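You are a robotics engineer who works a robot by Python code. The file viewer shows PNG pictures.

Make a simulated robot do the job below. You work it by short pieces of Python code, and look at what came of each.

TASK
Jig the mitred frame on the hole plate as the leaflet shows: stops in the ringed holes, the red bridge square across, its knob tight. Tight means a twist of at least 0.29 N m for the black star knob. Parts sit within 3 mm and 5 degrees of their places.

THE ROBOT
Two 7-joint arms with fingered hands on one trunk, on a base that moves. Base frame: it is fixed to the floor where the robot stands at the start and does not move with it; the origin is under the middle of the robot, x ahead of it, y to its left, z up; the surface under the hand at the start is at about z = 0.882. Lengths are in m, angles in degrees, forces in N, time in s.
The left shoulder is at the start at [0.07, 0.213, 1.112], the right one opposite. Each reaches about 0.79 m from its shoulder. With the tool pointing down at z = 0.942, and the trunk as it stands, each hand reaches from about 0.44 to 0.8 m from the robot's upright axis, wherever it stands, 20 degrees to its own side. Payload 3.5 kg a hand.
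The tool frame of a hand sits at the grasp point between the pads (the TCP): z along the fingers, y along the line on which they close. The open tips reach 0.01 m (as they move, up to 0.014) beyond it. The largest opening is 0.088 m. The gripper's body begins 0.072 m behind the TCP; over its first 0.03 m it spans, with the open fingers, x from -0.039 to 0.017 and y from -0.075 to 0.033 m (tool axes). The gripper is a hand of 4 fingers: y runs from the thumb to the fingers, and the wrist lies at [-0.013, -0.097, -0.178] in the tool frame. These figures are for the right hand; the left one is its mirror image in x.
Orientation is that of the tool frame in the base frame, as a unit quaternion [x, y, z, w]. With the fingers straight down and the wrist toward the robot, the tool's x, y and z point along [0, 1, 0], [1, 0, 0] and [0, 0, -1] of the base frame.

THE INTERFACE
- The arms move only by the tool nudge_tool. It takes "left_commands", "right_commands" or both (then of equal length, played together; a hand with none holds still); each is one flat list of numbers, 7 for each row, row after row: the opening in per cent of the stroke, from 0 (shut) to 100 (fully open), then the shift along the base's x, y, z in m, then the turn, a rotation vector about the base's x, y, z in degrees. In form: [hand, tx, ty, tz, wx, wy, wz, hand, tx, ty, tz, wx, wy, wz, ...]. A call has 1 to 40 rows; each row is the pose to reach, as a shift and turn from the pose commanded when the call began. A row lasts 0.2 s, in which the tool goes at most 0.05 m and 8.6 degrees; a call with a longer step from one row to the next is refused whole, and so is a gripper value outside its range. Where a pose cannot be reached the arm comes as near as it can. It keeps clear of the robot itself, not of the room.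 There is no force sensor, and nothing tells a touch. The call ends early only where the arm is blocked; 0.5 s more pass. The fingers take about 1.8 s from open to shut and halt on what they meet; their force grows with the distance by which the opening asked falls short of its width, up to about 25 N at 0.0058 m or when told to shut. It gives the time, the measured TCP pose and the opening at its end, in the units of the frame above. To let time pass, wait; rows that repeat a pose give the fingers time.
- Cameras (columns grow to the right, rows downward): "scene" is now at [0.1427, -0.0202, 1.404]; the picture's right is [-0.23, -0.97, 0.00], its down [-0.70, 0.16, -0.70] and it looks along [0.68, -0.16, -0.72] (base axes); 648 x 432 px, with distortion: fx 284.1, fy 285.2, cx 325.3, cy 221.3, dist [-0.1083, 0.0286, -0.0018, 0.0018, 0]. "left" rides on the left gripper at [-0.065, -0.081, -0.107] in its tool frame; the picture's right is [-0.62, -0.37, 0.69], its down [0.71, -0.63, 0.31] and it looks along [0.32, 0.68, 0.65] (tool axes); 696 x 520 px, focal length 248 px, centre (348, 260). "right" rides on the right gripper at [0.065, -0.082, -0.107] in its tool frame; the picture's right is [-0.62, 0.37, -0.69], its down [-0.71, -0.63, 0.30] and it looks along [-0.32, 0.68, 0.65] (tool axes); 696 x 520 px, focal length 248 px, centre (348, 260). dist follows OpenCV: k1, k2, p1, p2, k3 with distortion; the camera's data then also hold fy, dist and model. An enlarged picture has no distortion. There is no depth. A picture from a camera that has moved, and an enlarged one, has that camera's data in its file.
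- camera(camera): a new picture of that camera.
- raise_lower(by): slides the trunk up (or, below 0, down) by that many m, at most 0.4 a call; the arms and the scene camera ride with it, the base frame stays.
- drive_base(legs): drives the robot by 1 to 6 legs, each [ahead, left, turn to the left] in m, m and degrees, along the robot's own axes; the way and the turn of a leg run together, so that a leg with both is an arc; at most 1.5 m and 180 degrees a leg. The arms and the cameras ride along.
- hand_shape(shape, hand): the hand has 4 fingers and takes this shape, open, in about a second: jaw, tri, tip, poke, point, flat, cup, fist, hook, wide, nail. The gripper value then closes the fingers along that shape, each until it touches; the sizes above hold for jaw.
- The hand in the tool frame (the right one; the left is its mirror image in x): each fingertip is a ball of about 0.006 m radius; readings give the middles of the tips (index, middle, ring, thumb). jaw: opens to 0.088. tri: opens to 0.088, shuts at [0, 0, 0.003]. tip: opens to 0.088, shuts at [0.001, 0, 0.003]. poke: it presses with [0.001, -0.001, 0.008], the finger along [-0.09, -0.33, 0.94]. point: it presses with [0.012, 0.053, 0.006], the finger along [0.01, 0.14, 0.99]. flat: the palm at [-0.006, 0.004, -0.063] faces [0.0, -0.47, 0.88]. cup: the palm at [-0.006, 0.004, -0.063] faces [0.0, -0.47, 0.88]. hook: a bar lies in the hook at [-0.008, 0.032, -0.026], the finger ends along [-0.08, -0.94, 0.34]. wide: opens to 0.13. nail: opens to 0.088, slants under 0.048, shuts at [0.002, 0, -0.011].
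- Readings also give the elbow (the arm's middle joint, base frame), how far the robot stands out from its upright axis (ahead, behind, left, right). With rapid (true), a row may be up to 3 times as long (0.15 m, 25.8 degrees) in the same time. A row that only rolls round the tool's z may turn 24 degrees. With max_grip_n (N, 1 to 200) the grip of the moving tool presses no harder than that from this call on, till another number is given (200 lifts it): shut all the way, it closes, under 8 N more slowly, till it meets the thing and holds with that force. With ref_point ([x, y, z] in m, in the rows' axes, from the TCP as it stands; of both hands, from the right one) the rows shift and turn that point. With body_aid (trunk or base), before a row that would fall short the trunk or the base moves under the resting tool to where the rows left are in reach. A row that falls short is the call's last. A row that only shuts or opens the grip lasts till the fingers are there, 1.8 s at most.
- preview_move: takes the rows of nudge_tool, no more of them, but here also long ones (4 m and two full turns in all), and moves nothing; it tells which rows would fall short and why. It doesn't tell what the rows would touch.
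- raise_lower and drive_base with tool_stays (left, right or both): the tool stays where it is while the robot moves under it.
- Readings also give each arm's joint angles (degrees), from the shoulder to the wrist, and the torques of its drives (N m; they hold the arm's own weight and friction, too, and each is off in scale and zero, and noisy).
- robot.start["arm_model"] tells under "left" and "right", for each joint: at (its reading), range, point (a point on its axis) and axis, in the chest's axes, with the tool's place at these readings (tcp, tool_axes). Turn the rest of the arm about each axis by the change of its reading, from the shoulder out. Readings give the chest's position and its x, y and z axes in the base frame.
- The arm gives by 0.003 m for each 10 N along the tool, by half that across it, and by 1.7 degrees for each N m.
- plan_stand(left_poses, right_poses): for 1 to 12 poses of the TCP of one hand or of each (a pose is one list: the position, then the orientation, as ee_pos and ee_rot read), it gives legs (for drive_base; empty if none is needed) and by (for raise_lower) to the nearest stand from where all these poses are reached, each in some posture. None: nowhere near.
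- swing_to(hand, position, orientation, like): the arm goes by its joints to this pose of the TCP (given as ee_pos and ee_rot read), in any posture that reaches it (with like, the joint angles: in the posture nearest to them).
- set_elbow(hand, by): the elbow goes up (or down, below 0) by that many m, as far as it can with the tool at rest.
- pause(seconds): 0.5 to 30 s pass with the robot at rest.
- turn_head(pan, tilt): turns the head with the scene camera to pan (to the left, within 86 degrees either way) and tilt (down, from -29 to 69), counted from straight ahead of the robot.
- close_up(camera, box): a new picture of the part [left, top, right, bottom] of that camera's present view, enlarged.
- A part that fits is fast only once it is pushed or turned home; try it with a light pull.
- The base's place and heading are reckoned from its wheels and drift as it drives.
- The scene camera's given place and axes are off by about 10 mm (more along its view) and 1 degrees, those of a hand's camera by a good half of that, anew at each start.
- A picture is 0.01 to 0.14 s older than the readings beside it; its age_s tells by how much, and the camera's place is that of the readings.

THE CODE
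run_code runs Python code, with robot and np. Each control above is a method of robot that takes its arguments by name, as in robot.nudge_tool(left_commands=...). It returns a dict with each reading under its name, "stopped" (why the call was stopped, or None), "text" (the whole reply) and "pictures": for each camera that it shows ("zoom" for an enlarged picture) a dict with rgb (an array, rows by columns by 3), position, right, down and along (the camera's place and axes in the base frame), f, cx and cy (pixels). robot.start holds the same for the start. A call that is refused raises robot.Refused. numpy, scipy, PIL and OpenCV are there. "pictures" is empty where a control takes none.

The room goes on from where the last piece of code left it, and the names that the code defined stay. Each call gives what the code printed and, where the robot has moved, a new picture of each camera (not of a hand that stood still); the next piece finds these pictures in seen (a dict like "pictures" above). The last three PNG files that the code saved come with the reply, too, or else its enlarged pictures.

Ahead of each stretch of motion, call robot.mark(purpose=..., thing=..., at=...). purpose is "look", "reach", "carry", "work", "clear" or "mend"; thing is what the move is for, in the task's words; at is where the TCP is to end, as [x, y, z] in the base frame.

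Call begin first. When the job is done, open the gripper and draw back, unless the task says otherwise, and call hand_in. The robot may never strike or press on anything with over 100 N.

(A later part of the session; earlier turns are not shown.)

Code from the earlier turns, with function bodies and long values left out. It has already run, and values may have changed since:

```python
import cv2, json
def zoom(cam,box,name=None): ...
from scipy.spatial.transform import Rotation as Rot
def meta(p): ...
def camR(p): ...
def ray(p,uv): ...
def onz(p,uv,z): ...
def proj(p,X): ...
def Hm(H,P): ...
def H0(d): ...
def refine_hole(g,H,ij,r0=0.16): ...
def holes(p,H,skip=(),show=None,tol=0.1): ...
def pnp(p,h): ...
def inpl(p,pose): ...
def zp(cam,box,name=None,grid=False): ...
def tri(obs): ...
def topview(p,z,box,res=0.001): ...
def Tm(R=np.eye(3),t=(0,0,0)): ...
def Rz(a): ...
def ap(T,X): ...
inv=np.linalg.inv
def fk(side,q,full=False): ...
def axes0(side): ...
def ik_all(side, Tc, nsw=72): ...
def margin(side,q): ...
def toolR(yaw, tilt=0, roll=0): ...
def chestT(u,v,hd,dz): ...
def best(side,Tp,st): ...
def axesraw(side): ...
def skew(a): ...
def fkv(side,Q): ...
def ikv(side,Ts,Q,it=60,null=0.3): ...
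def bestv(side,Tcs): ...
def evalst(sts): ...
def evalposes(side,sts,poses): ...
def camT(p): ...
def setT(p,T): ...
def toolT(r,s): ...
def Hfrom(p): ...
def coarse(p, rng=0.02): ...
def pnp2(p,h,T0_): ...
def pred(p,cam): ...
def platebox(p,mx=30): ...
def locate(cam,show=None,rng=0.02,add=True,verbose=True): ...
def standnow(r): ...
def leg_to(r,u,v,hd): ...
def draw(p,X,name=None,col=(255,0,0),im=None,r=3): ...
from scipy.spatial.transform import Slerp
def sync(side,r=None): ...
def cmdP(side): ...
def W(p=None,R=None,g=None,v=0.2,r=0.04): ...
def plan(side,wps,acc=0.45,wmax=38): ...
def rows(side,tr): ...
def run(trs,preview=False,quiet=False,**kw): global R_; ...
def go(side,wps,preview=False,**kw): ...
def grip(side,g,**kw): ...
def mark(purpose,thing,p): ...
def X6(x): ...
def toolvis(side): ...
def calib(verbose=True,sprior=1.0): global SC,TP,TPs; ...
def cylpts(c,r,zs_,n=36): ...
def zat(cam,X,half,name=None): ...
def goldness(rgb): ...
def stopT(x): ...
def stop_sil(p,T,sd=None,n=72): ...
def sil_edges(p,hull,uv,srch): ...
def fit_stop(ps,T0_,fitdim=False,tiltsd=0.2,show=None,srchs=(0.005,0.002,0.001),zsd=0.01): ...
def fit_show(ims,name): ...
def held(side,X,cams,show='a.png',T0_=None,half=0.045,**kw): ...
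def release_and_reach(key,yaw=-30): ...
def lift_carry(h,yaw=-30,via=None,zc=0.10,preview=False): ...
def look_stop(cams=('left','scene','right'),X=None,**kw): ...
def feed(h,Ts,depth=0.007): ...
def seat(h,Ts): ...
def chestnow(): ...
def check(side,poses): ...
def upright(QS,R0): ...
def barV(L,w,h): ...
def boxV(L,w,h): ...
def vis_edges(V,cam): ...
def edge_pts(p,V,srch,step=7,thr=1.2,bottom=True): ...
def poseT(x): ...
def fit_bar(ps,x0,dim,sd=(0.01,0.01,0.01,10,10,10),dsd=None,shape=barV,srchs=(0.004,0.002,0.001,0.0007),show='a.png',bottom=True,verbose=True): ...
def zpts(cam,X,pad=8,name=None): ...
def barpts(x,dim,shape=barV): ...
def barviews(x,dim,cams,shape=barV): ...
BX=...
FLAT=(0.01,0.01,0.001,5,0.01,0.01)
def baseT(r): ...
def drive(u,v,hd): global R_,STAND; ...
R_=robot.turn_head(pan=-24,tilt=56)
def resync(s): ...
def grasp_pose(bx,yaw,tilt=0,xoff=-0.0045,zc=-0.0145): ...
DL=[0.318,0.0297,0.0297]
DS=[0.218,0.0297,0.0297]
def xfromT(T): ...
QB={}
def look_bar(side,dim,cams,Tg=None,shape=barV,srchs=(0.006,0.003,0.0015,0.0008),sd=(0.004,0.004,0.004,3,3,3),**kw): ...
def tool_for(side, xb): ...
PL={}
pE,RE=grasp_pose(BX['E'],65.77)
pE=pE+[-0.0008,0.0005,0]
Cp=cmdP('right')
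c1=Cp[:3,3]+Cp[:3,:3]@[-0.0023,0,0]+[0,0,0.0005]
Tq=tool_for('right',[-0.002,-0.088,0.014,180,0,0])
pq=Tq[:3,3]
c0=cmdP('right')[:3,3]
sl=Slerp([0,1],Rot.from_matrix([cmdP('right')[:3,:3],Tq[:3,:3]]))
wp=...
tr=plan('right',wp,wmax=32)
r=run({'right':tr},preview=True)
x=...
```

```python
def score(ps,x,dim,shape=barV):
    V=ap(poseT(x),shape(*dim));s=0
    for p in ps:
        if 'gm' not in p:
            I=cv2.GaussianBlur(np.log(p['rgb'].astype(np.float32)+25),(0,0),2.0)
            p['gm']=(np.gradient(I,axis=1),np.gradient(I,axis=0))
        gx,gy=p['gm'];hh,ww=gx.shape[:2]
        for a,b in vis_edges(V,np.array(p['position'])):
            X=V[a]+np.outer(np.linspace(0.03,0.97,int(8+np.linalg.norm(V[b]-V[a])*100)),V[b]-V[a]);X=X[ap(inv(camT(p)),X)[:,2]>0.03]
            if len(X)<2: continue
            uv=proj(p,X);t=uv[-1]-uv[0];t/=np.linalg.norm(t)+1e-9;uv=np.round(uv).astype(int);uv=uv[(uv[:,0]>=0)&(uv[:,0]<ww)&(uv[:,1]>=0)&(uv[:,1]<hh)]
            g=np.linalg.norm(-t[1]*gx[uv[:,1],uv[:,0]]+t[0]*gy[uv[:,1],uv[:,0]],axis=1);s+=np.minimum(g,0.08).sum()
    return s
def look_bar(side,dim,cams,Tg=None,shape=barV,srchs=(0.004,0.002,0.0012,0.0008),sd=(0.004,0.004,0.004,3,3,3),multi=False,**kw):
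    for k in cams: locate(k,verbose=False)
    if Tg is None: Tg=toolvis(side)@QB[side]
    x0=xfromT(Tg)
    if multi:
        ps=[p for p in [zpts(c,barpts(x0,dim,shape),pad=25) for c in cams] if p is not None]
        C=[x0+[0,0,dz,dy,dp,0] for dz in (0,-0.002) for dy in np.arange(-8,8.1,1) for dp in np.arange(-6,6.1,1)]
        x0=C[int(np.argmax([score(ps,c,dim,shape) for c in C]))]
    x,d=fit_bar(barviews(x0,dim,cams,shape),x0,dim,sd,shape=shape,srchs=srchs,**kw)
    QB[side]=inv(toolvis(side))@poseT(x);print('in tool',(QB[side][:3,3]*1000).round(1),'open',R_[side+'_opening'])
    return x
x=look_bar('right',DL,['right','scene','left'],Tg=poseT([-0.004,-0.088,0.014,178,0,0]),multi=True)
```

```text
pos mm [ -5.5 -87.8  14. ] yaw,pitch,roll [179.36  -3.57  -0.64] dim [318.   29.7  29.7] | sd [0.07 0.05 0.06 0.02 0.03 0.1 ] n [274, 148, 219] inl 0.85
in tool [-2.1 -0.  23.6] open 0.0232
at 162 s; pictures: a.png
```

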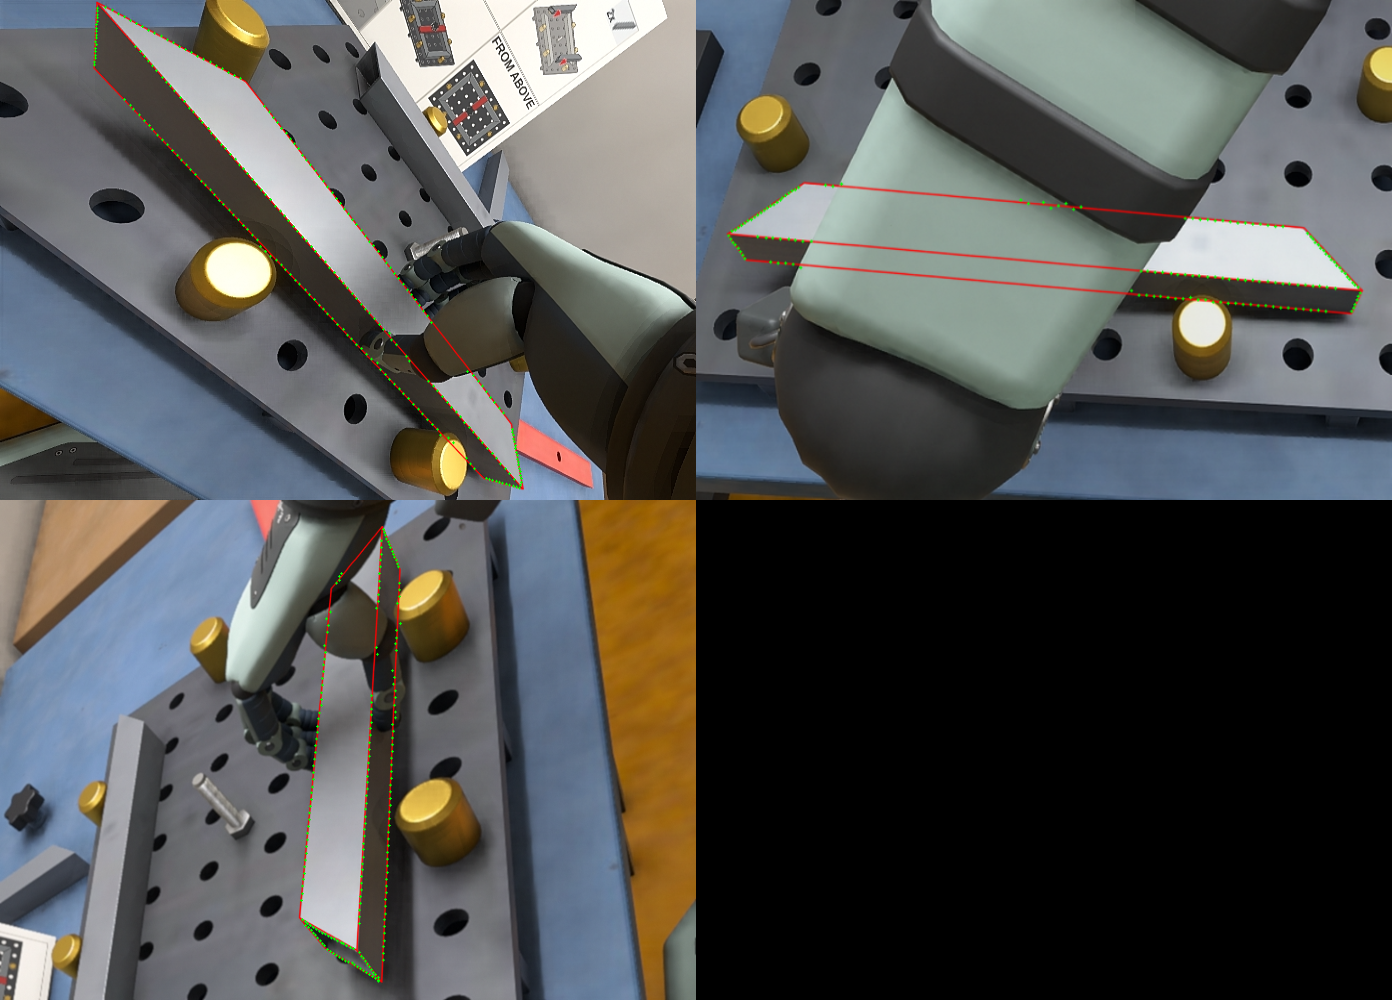

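```python
Tq=tool_for('right',[0,-0.094,0.002,180,0,0])
wp=[W(Tq[:3,3],Tq[:3,:3],v=0.022)];r=go('right',wp,preview=True)
if 'every row is in reach' in r['text']:
    go('right',wp);x=look_bar('right',DL,['right','scene','left'],multi=True)
```

```text
4 rows: every row is in reach
right fingertips at the last pose, as now bent (base frame): [[0.545, -0.043, 0.903], [0.541, -0.056, 0.903], [0.536, -0.069, 0.908], [0.508, -0.034, 0.904]]
right 4 rows t=164.2 cmd [-0.0019 -0.0926  0.0237] err mm [ 0.7 -0.2 -0.5] deg [ 0.03 -0.13  0.05] open 0.0235 q [138.6, -12.2, 63.6, 131.6, 68.6, -5.6, 66.2]
pos mm [  2.2 -92.6   0.8] yaw,pitch,roll [-180.32    0.23   -0.47] dim [318.   29.7  29.7] | sd [0.07 0.05 0.06 0.02 0.03 0.1 ] n [257, 147, 195] inl 0.80
in tool [-2.   0.  23.6] open 0.0235
at 164 s; pictures: scene, right, a.png
```

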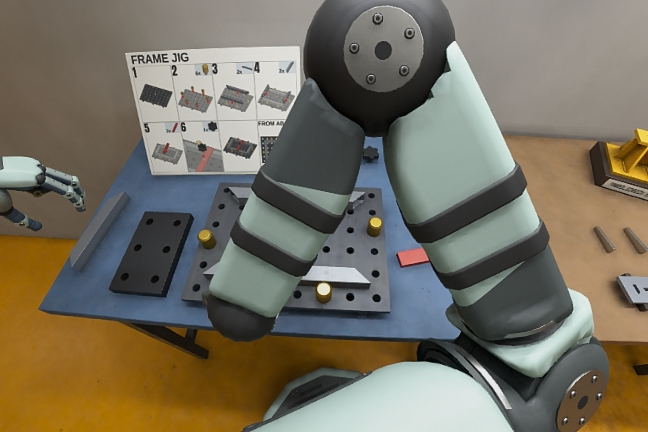

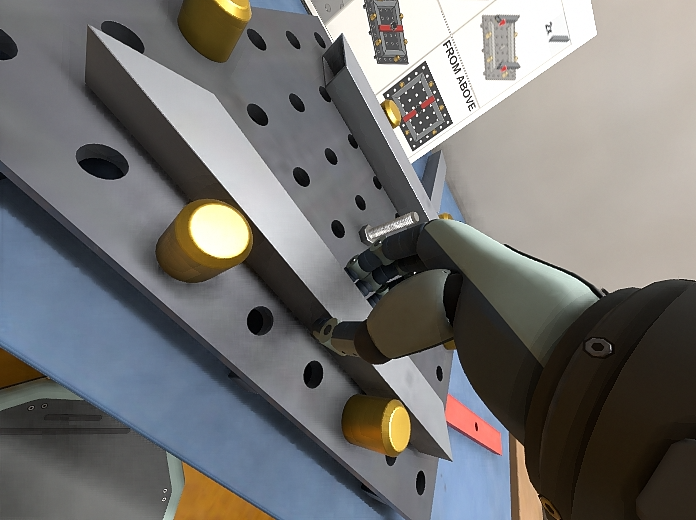

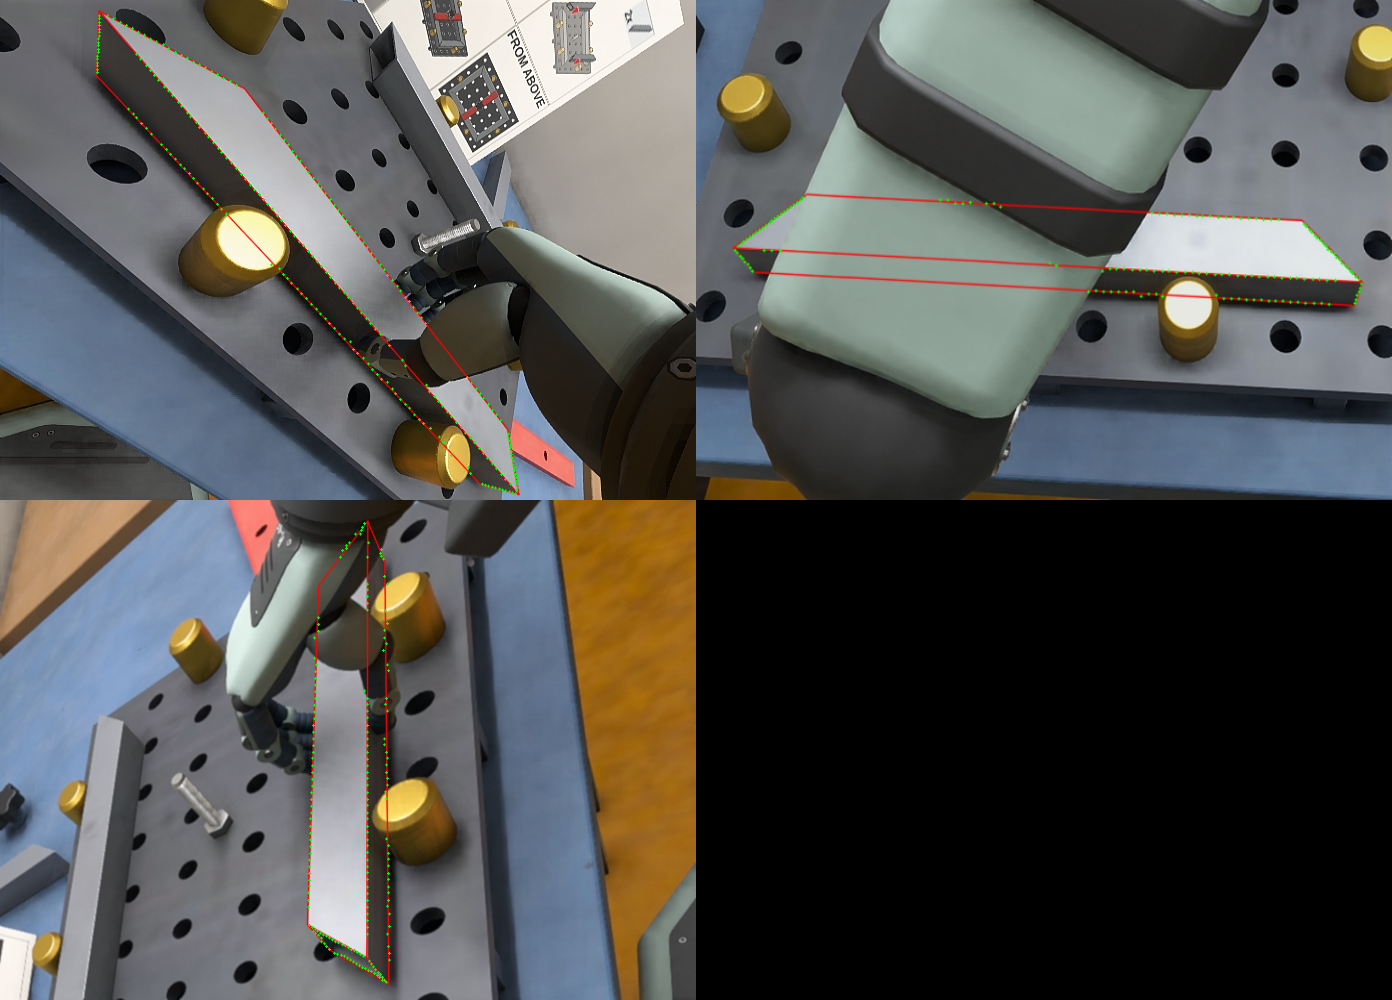

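```python
Tq=tool_for('right',[0.0005,-0.0951,-0.0008,180,0,0])
go('right',[W(Tq[:3,3]+[0,0,0.0014],Tq[:3,:3],v=0.01,r=0),W(Tq[:3,3],v=0.01)])
x=look_bar('right',DL,['right','scene','left'],show='a.png')
```

```text
right 3 rows t=165.1 cmd [-0.0035 -0.095   0.0221] err mm [0.8 1.4 0.6] deg [-0.06  0.26 -0.29] open 0.0238 q [138.5, -11.9, 63.8, 131.7, 68.2, -5.4, 66.4]
pos mm [  0.9 -94.8   0.8] yaw,pitch,roll [180.25  -0.04   0.18] dim [318.   29.7  29.7] | sd [0.07 0.05 0.07 0.02 0.03 0.1 ] n [255, 143, 197] inl 0.79
in tool [-2.3  0.  23.6] open 0.0238
at 165 s; pictures: scene, a.png
```

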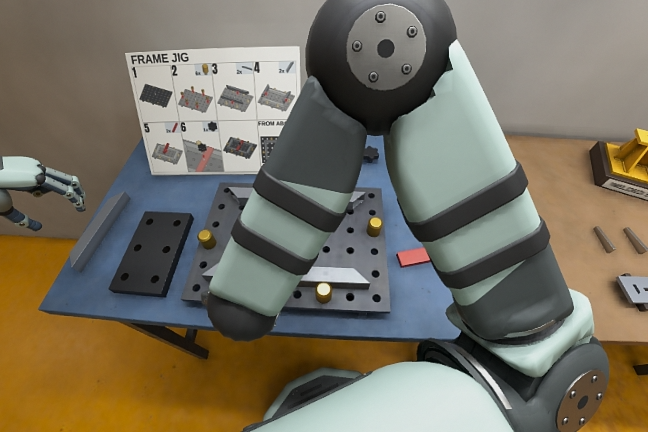

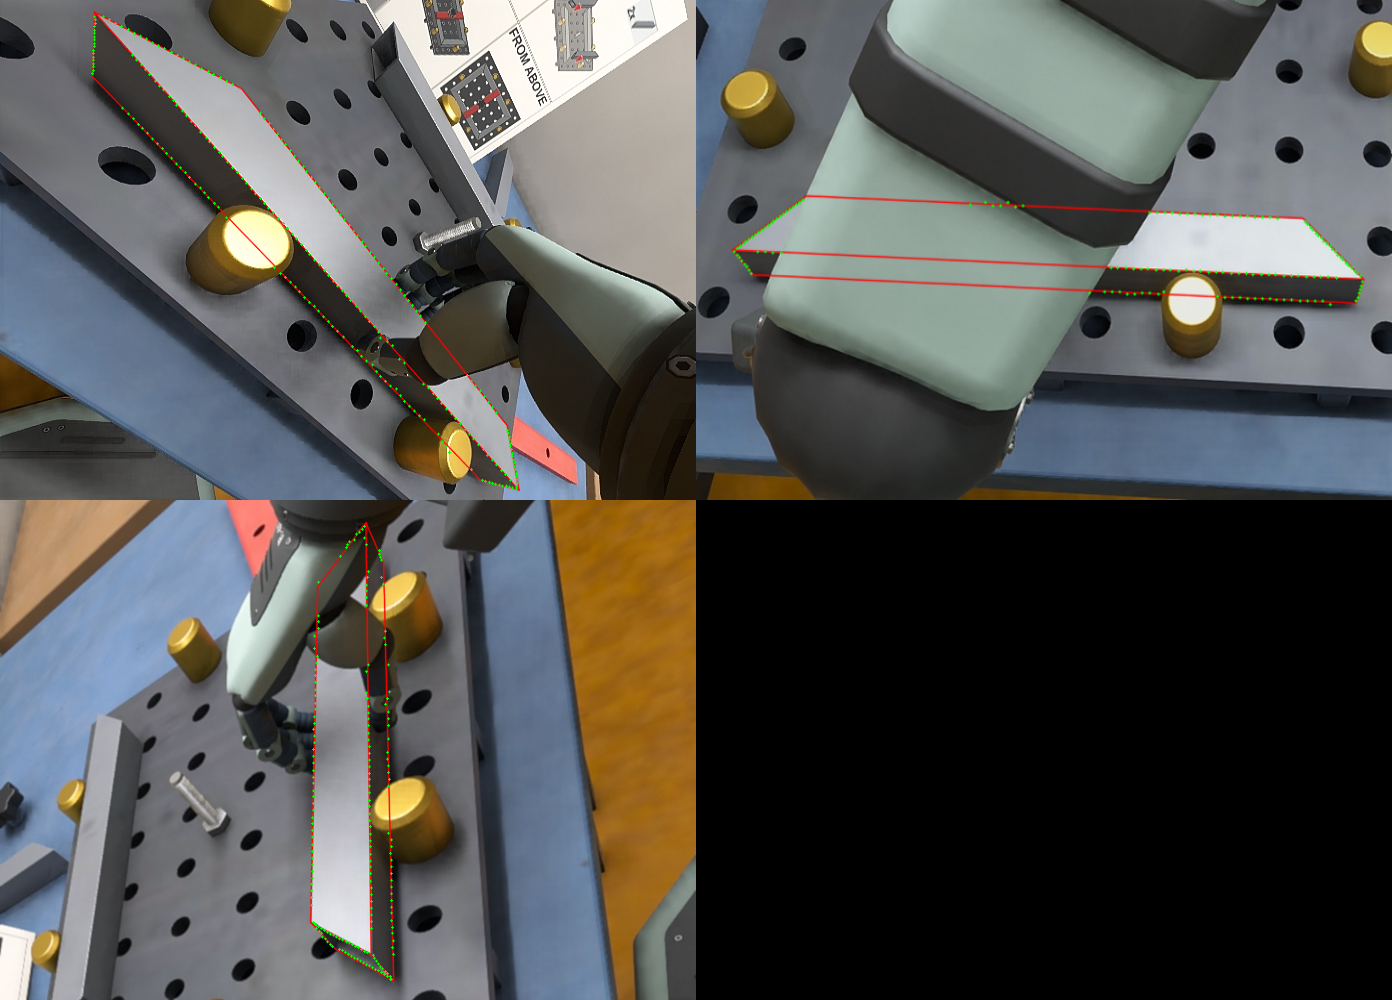

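```python
c0=cmdP('right')[:3,3]+[-0.0007,-0.0004,-0.0012]
tr=plan('right',[W(c0,v=0.01)]);run({'right':tr+[tr[-1]]},quiet=True)
mark('clear','long bar',c0+[0,0,0.07]);grip('right',52,quiet=True)
PL['E']=look_bar('right',DL,['right','scene','left'],Tg=poseT(x),show=None,srchs=(0.002,0.001))
pC,RC=grasp_pose(BX['C'],98.15,-10,xoff=0.007,zc=-0.017);print(pC)
sl=Slerp([0,1],Rot.from_matrix([cmdP('right')[:3,:3],RC]))
wp=[W(c0+[0,0,0.075],v=0.12,r=0.03),W((0.04,0.08,0.11),sl(0.55).as_matrix(),r=0.08),W(pC+[0.006,-0.02,0.09],RC,54,r=0.04),W(pC+[0,-0.005,0.035],v=0.12,r=0.01),W(pC,v=0.06)]
r=go('right',wp,preview=True)
if 'every row is in reach' in r['text']:
    mark('reach','short bar',pC);go('right',wp)
    x=look_bar('right',DS,['right','scene'],Tg=poseT([*BX['C'][:2],-0.032,*BX['C'][3:]]),sd=FLAT)
    print(toolvis('right')[:3,3],pC)
```

```text
pos mm [  1.3 -95.3   0.1] yaw,pitch,roll [-179.98    0.05   -0.22] dim [318.   29.7  29.7] | sd [0.07 0.05 0.06 0.02 0.03 0.1 ] n [258, 146, 198] inl 0.82
in tool [-2.9  0.9 21.6] open 0.0457
[ 0.0651  0.2929 -0.0118]
23 rows: every row is in reach
right fingertips at the last pose, as now bent (base frame): [[0.86, -0.22, 0.867], [0.874, -0.224, 0.869], [0.886, -0.227, 0.875], [0.85, -0.279, 0.868]]
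right 23 rows t=172.7 cmd [ 0.0651  0.2929 -0.0118] err mm [ 3.6 -1.1  1.2] deg [-0.08  0.07 -0.05] open 0.047 q [100.7, 27.9, 40.0, 40.6, 11.4, -54.3, -106.8]
right few holes 0
pos mm [ 63.4 288.1 -31.5] yaw,pitch,roll [98.16 -0.    0.  ] dim [218.   29.7  29.7] | sd [0.05 0.06 0.08 0.04 0.01 0.01] n [243, 63] inl 0.79
in tool [ 8.   3.4 20.1] open 0.047
[ 0.0661  0.2929 -0.0103] [ 0.0651  0.2929 -0.0118]
at 173 s; pictures: scene, right, a.png
```

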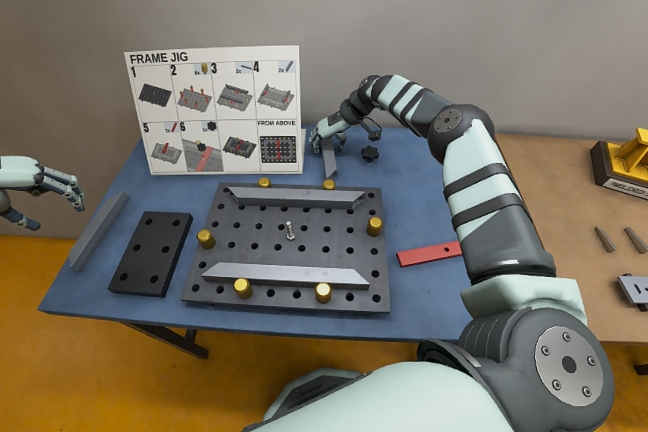

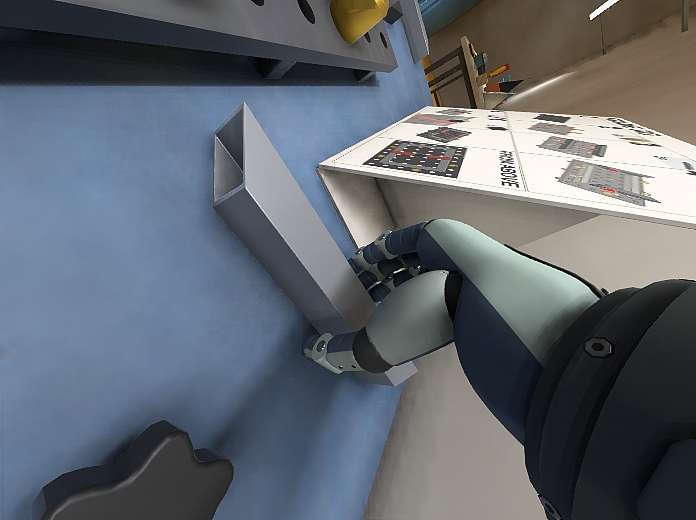

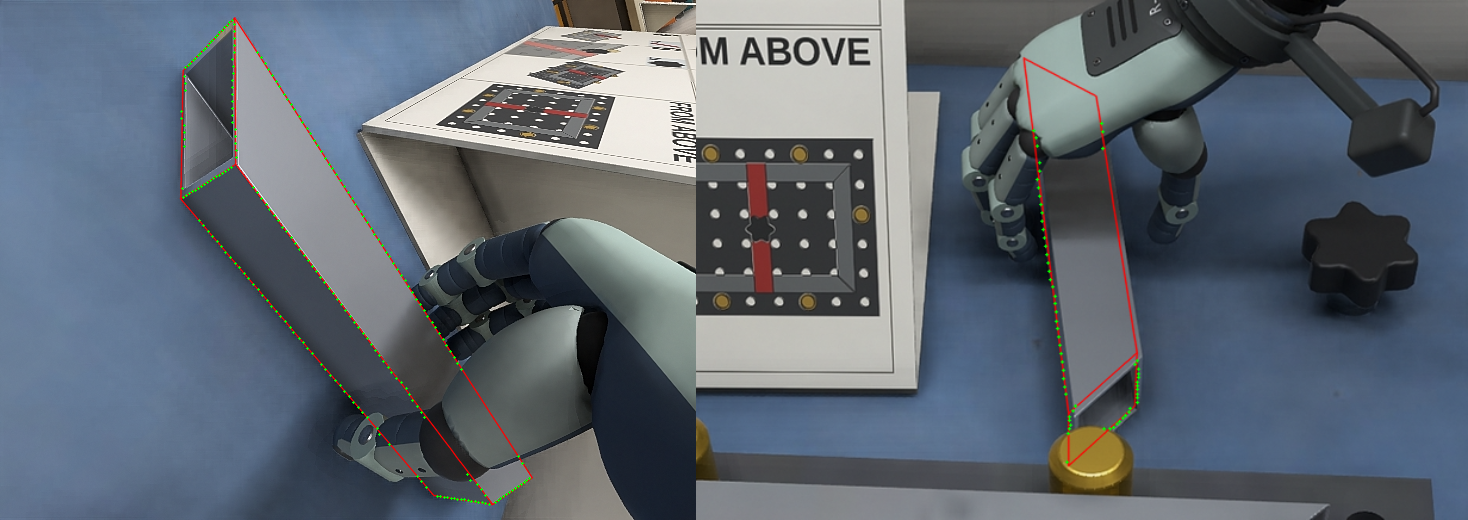

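```python
Cp=cmdP('right');c1=Cp[:3,3]+Cp[:3,:3]@[-0.002,0.0035,0]+[0,0,-0.001]
tr=plan('right',[W(c1,g=48,v=0.012)]);run({'right':tr+[(0,tr[-1][1])]},max_grip_n=14);print(R_['right_fingertips'])
x=look_bar('right',DS,['right'],Tg=poseT(x),sd=FLAT,show=None)
mark('carry','short bar',(-0.144,0.007,0.02))
go('right',[W(c1+[0,0,0.02],v=0.045)]);print(R_['right_fingertips'])
x=look_bar('right',DS,['right'],multi=True)
```

```text
right 3 rows t=174.9 cmd [ 0.0613  0.2944 -0.0125] err mm [ 2.7 -0.3 -0.9] deg [-0.09  0.06  0.08] open 0.0237 q [100.0, 27.0, 40.1, 39.0, 11.1, -54.9, -106.4]
[[0.0052, 0.0169, 0.0034], [-0.0089, 0.0176, 0.0028], [-0.0229, 0.0179, 0.0012], [-0.0002, -0.0199, 0.002]]
right few holes 1
pos mm [ 65.2 287.8 -32.4] yaw,pitch,roll [97.83  0.    0.  ] dim [218.   29.7  29.7] | sd [0.07 0.06 0.09 0.04 0.01 0.01] n [261] inl 0.90
in tool [ 9.5 -1.2 19.1] open 0.0237
right 3 rows t=175.7 cmd [0.0613 0.2944 0.0075] err mm [ 2.3 -1.3  0.9] deg [ 0.03  0.1  -0.05] open 0.0231 q [103.0, 27.2, 39.3, 40.5, 12.0, -55.7, -105.7]
[[0.0048, 0.0174, 0.0048], [-0.0089, 0.0176, 0.0028], [-0.0229, 0.0179, 0.0012], [-0.0002, -0.0199, 0.002]]
right few holes 2
pos mm [ 63.7 288.4 -12.3] yaw,pitch,roll [96.52 -2.01 -0.18] dim [218.   29.7  29.7] | sd [0.08 0.06 0.1  0.07 0.08 0.14] n [259] inl 0.92
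in tool [ 9.1 -1.  20. ] open 0.0231
at 176 s; pictures: scene, right, a.png
```

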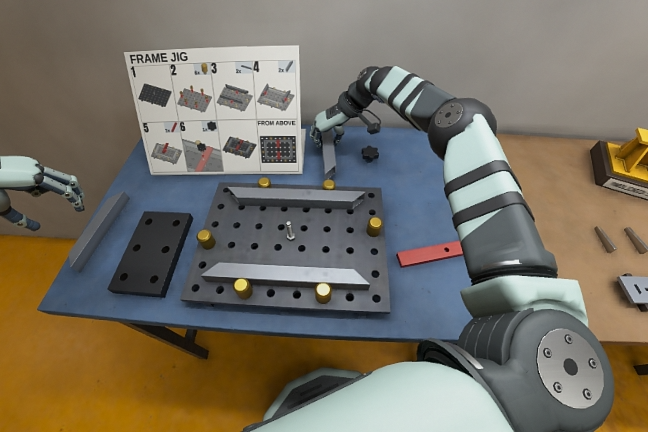

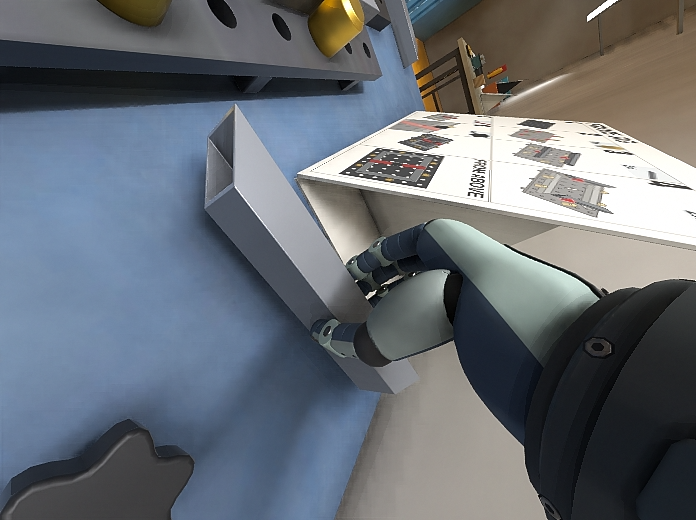

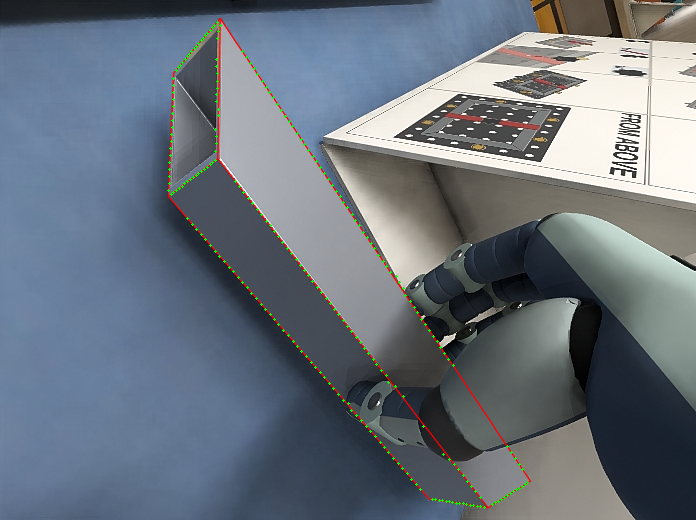

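```python
for k in ['scene','left']: locate(k,verbose=False)
ON=(0.003,0.003,0.0002,2,0.05,0.05)
def placed(k,dim,cams,show=None,**kw):
    x0=np.array(PL[k]);x0[2]=0.0;x0[4:]=0
    PL[k],d=fit_bar(barviews(x0,dim,cams),x0,dim,ON,srchs=(0.002,0.001,0.0007),show=show,**kw);return PL[k]
placed('D',DL,['scene','left']);placed('E',DL,['scene','left'])
Tq=tool_for('right',[-0.143,0,0.048,90,0,0]);pq=Tq[:3,3];c0=cmdP('right')[:3,3];print(pq)
wp=[W(c0+[0.002,-0.01,0.092],v=0.12,r=0.04),W((0.05,0.115,0.103),Tq[:3,:3],r=0.07,v=0.17),W(pq+[0.004,0.002,0.03],r=0.02,v=0.15),W(pq,v=0.06)]
tr=plan('right',wp,wmax=32);r=run({'right':tr},preview=True)
if 'every row is in reach' in r['text']:
    run({'right':tr});print(R_['right_fingertips'])
    x=look_bar('right',DS,['right','scene','left'],multi=True)
```

```text
pos mm [-0.6 95.3 -0.3] yaw,pitch,roll [0.07 0.05 0.1 ] dim [318.   29.7  29.7] | sd [0.06 0.07 0.08 0.03 0.03 0.05] n [309, 241] inl 0.72
pos mm [  1.1 -95.3  -0.2] yaw,pitch,roll [-179.92    0.06   -0.05] dim [318.   29.7  29.7] | sd [0.08 0.05 0.09 0.02 0.03 0.05] n [254, 238] inl 0.88
[-0.1446  0.0069  0.0676]
20 rows: every row is in reach
right fingertips at the last pose, as now bent (base frame): [[0.675, 0.072, 0.946], [0.688, 0.067, 0.949], [0.7, 0.062, 0.953], [0.666, 0.034, 0.948]]
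right 20 rows t=180.7 cmd [-0.1446  0.0069  0.0676] err mm [ 3.3  0.5 -0.1] deg [-0.15  0.13 -0.  ] open 0.0227 q [123.8, 15.1, 57.9, 100.2, 29.0, -6.6, -64.8]
[[0.0048, 0.0174, 0.0048], [-0.0089, 0.0176, 0.0028], [-0.0236, 0.0168, 0.0], [-0.0002, -0.0199, 0.002]]
pos mm [-140.6    0.2   46.3] yaw,pitch,roll [90.12 -2.29 -0.51] dim [218.   29.7  29.7] | sd [0.04 0.05 0.04 0.03 0.04 0.1 ] n [263, 188, 264] inl 0.83
in tool [ 8.1 -1.2 21. ] open 0.0227
at 181 s; pictures: scene, right, a.png
```

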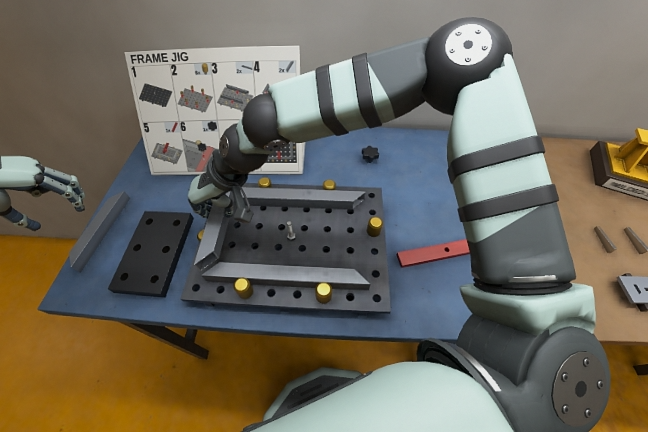

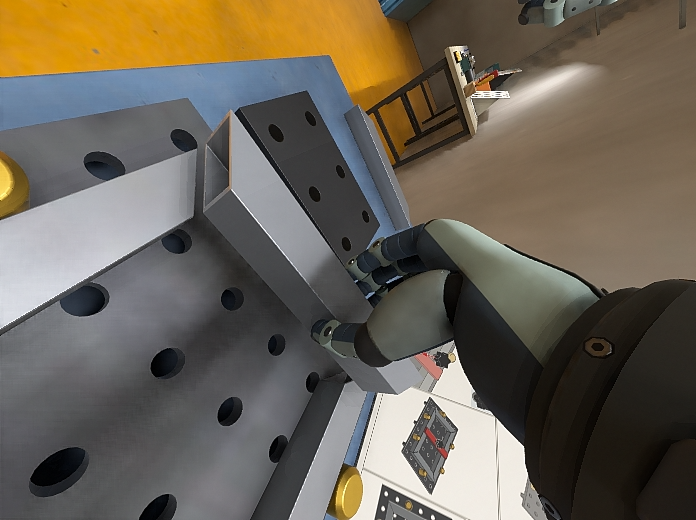

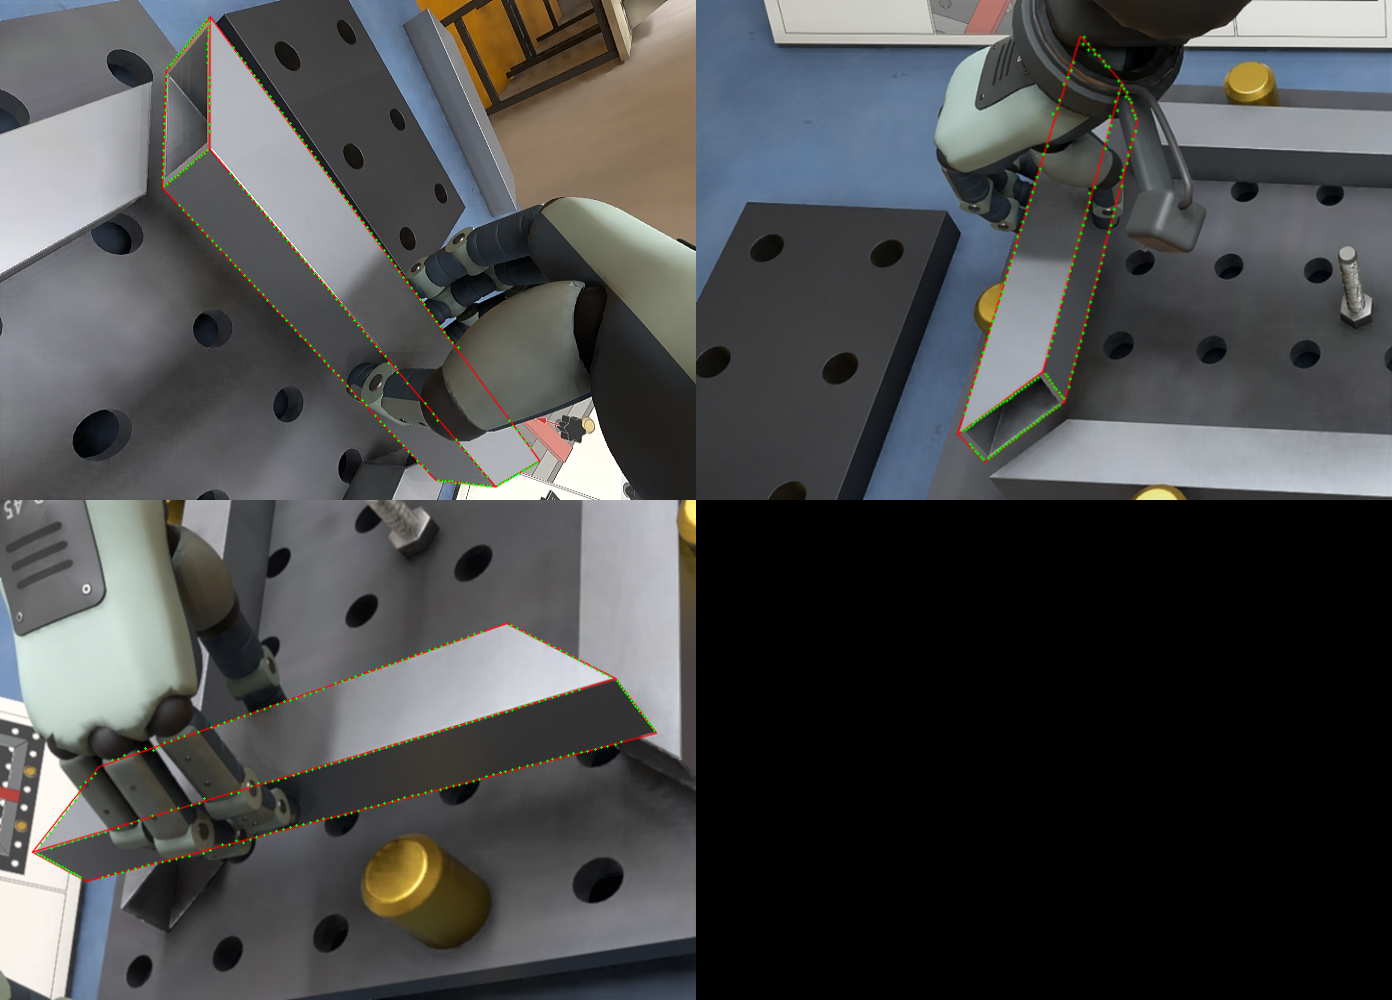

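```python
Tq=tool_for('right',[-0.1443,-0.0008,0.034,90,0,0])
go('right',[W(Tq[:3,3]+[0,0,0.005],Tq[:3,:3],v=0.025,r=0.003),W(Tq[:3,3],v=0.02)])
x=look_bar('right',DS,['right','scene','left'])
```

```text
right 4 rows t=182.1 cmd [-0.1481  0.0068  0.0551] err mm [1.8 0.1 1.3] deg [ 0.36 -0.26 -0.32] open 0.0227 q [121.7, 14.7, 57.5, 98.7, 27.8, -6.9, -64.6]
pos mm [-144.2    0.9   34.9] yaw,pitch,roll [89.64 -0.39 -0.29] dim [218.   29.7  29.7] | sd [0.04 0.05 0.04 0.02 0.04 0.1 ] n [266, 197, 255] inl 0.86
in tool [ 8.1 -1.3 20.9] open 0.0227
at 182 s; pictures: scene, right, a.png
```

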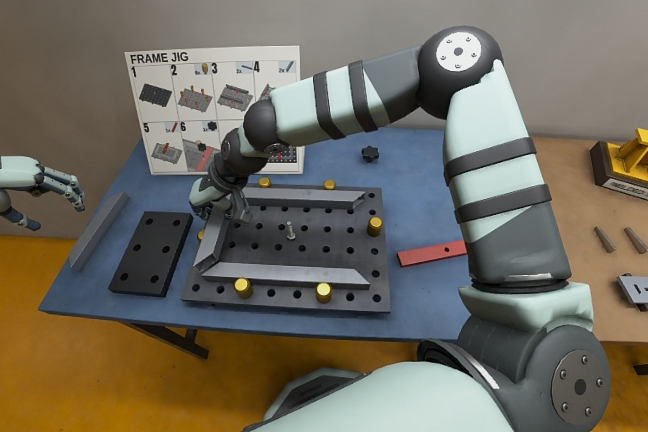

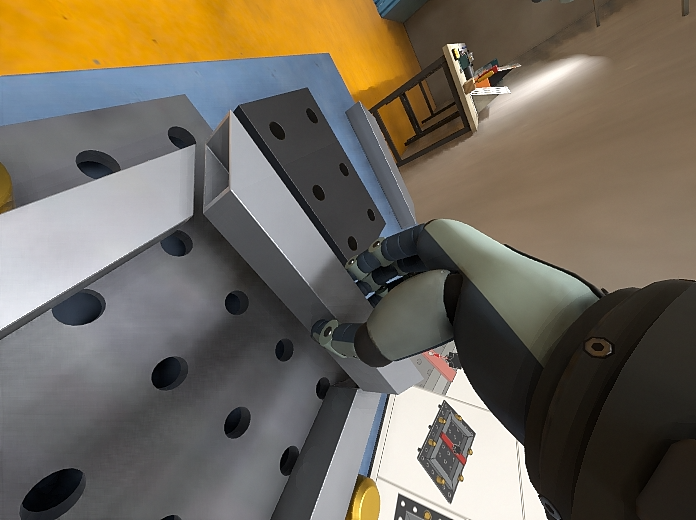

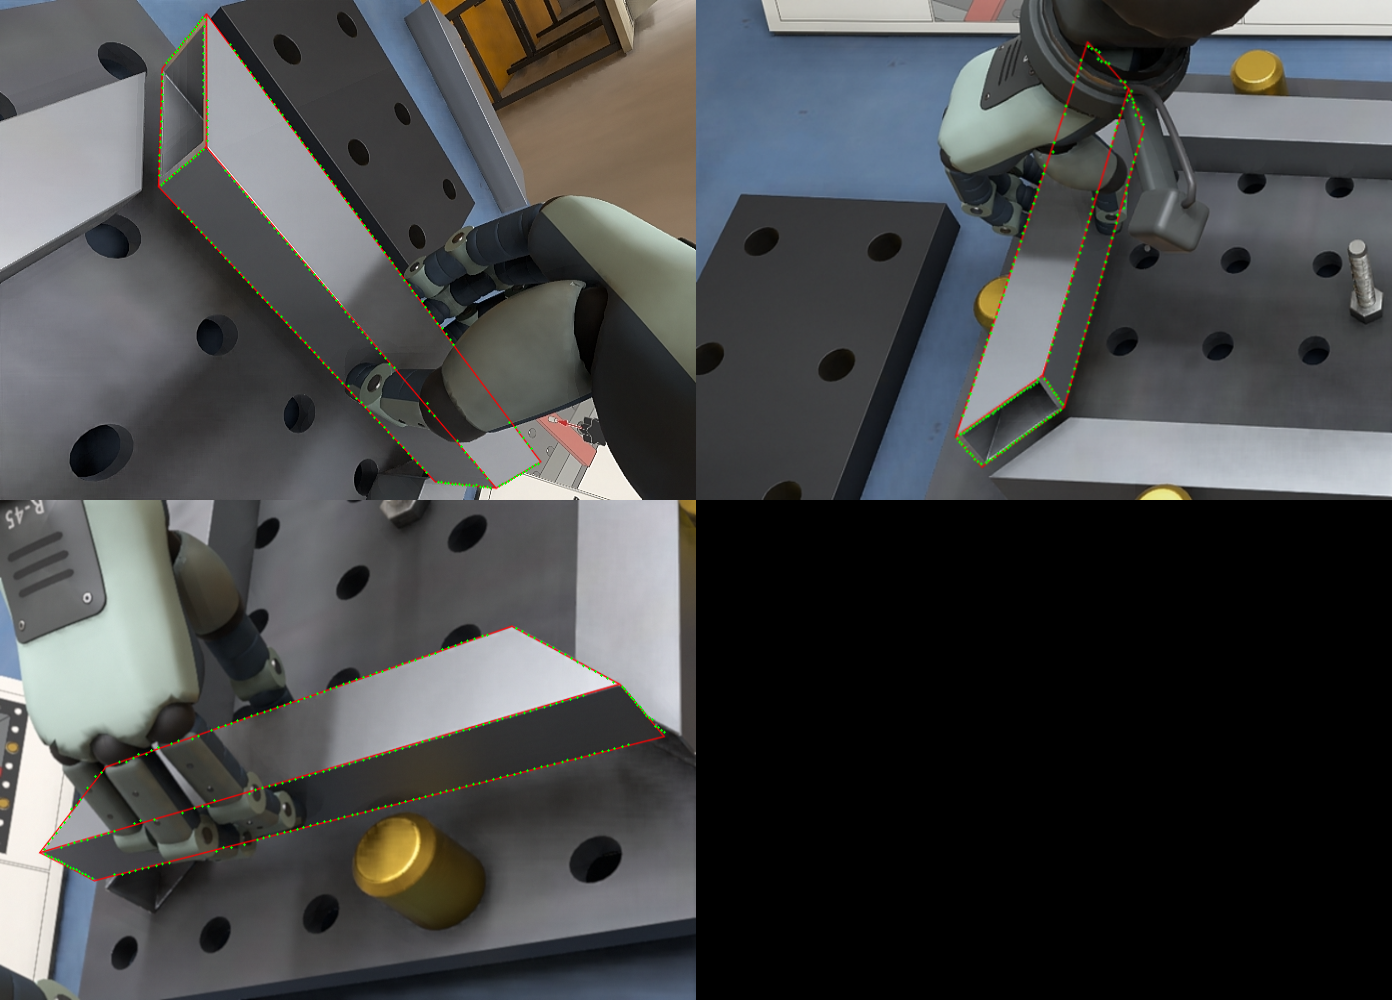

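```python
Tq=tool_for('right',[-0.1446,-0.0007,0.0325,90,0,0])
go('right',[W(Tq[:3,3],Tq[:3,:3],v=0.008,r=0),W(Tq[:3,3]-[0,0,0.011],v=0.018)])
x=look_bar('right',DS,['right','scene','left'])
```

```text
right 6 rows t=183.9 cmd [-0.1485  0.0052  0.0417] err mm [1.9 0.2 0.9] deg [ 0.22 -0.34 -0.18] open 0.0227 q [119.9, 14.6, 56.7, 98.7, 26.3, -5.8, -65.5]
pos mm [-144.8   -1.1   20.7] yaw,pitch,roll [90.26 -0.06  0.12] dim [218.   29.7  29.7] | sd [0.05 0.05 0.04 0.02 0.04 0.1 ] n [251, 183, 243] inl 0.80
in tool [ 8.2 -1.3 21. ] open 0.0227
at 184 s; pictures: scene, right, a.png
```

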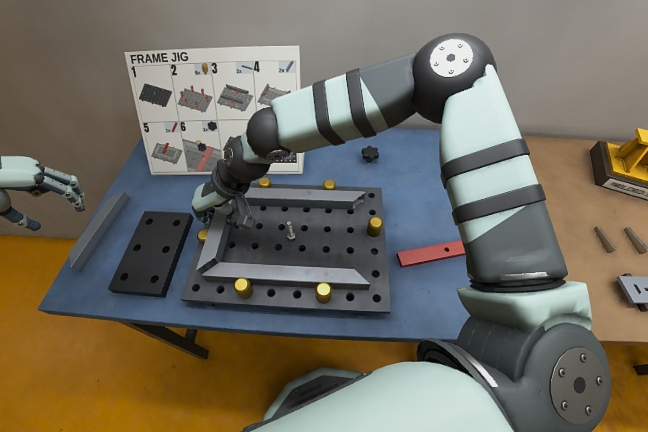

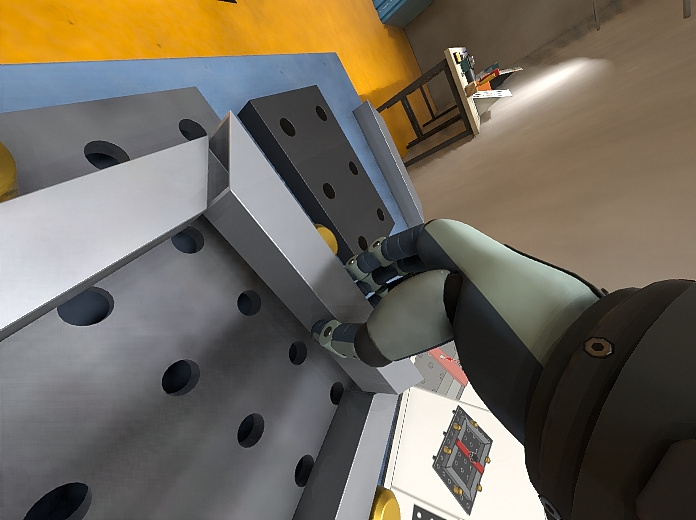

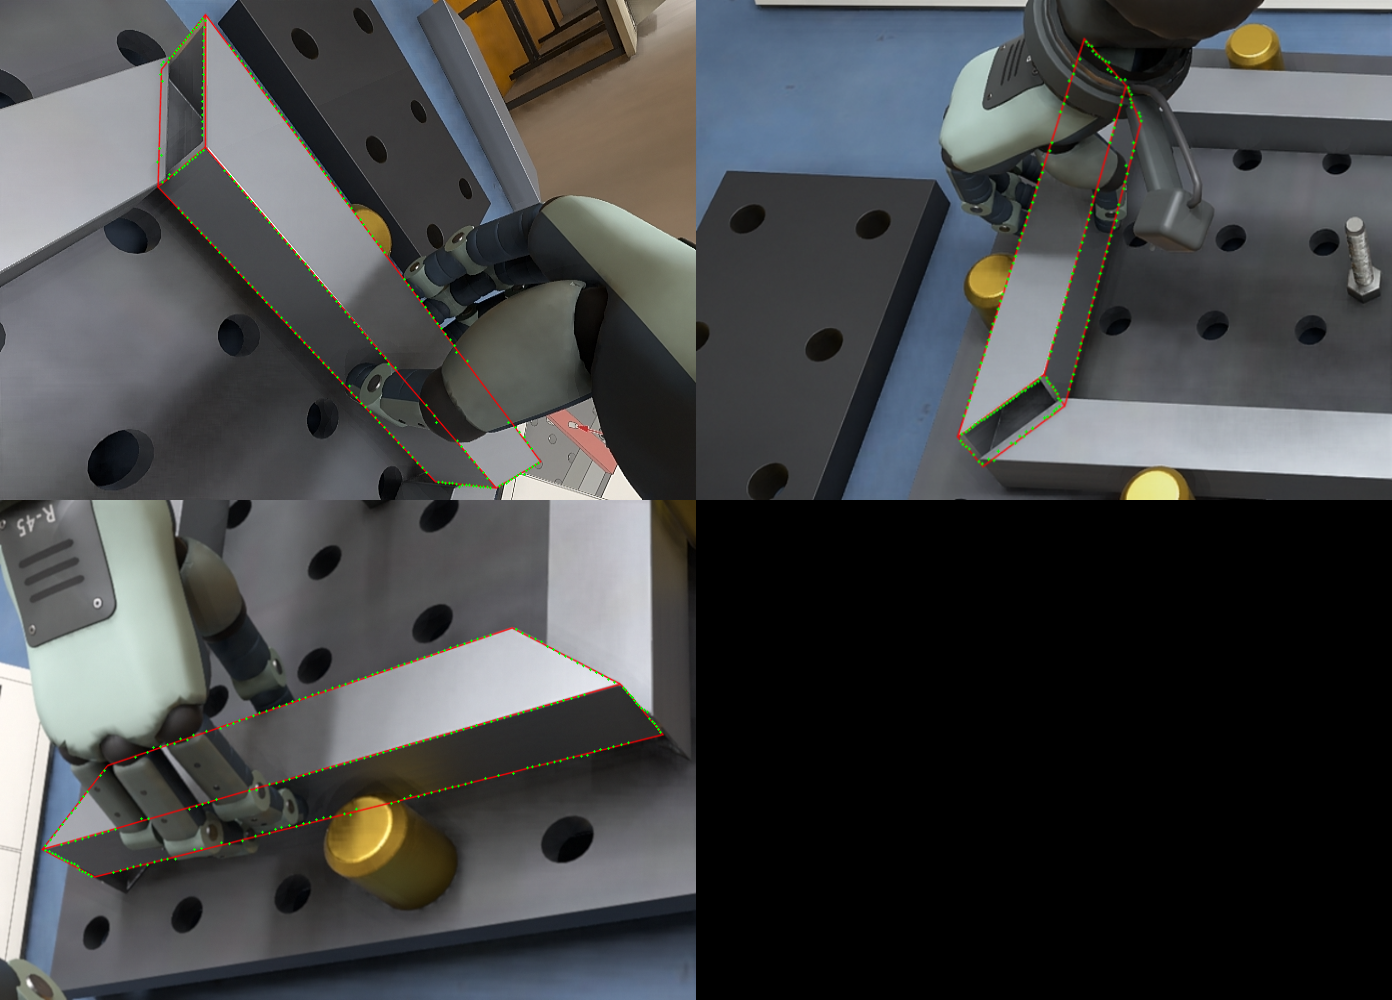

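```python
Tq=tool_for('right',[-0.1443,-0.0003,-0.001,90,0,0])
go('right',[W(Tq[:3,3],Tq[:3,:3],v=0.025)])
x=look_bar('right',DS,['right','scene','left']);print(ap(toolvis('right'),R_['right_fingertips']))
```

```text
right 5 rows t=185.5 cmd [-0.148   0.006   0.0199] err mm [2.9 0.3 0.4] deg [ 0.38 -0.08  0.06] open 0.0222 q [116.7, 14.7, 56.7, 98.6, 25.9, -3.2, -67.4]
right few holes 2
pos mm [-144.5   -0.6   -0.1] yaw,pitch,roll [90.62 -0.15  0.21] dim [218.   29.7  29.7] | sd [0.05 0.06 0.04 0.02 0.04 0.1 ] n [232, 165, 256] inl 0.85
in tool [ 8.2 -1.3 20.4] open 0.0222
[[-0.1629  0.0007  0.016 ]
 [-0.1635  0.0141  0.0194]
 [-0.1638  0.0282  0.0244]
 [-0.1257  0.0066  0.0187]]
at 186 s; pictures: scene, right, a.png
```

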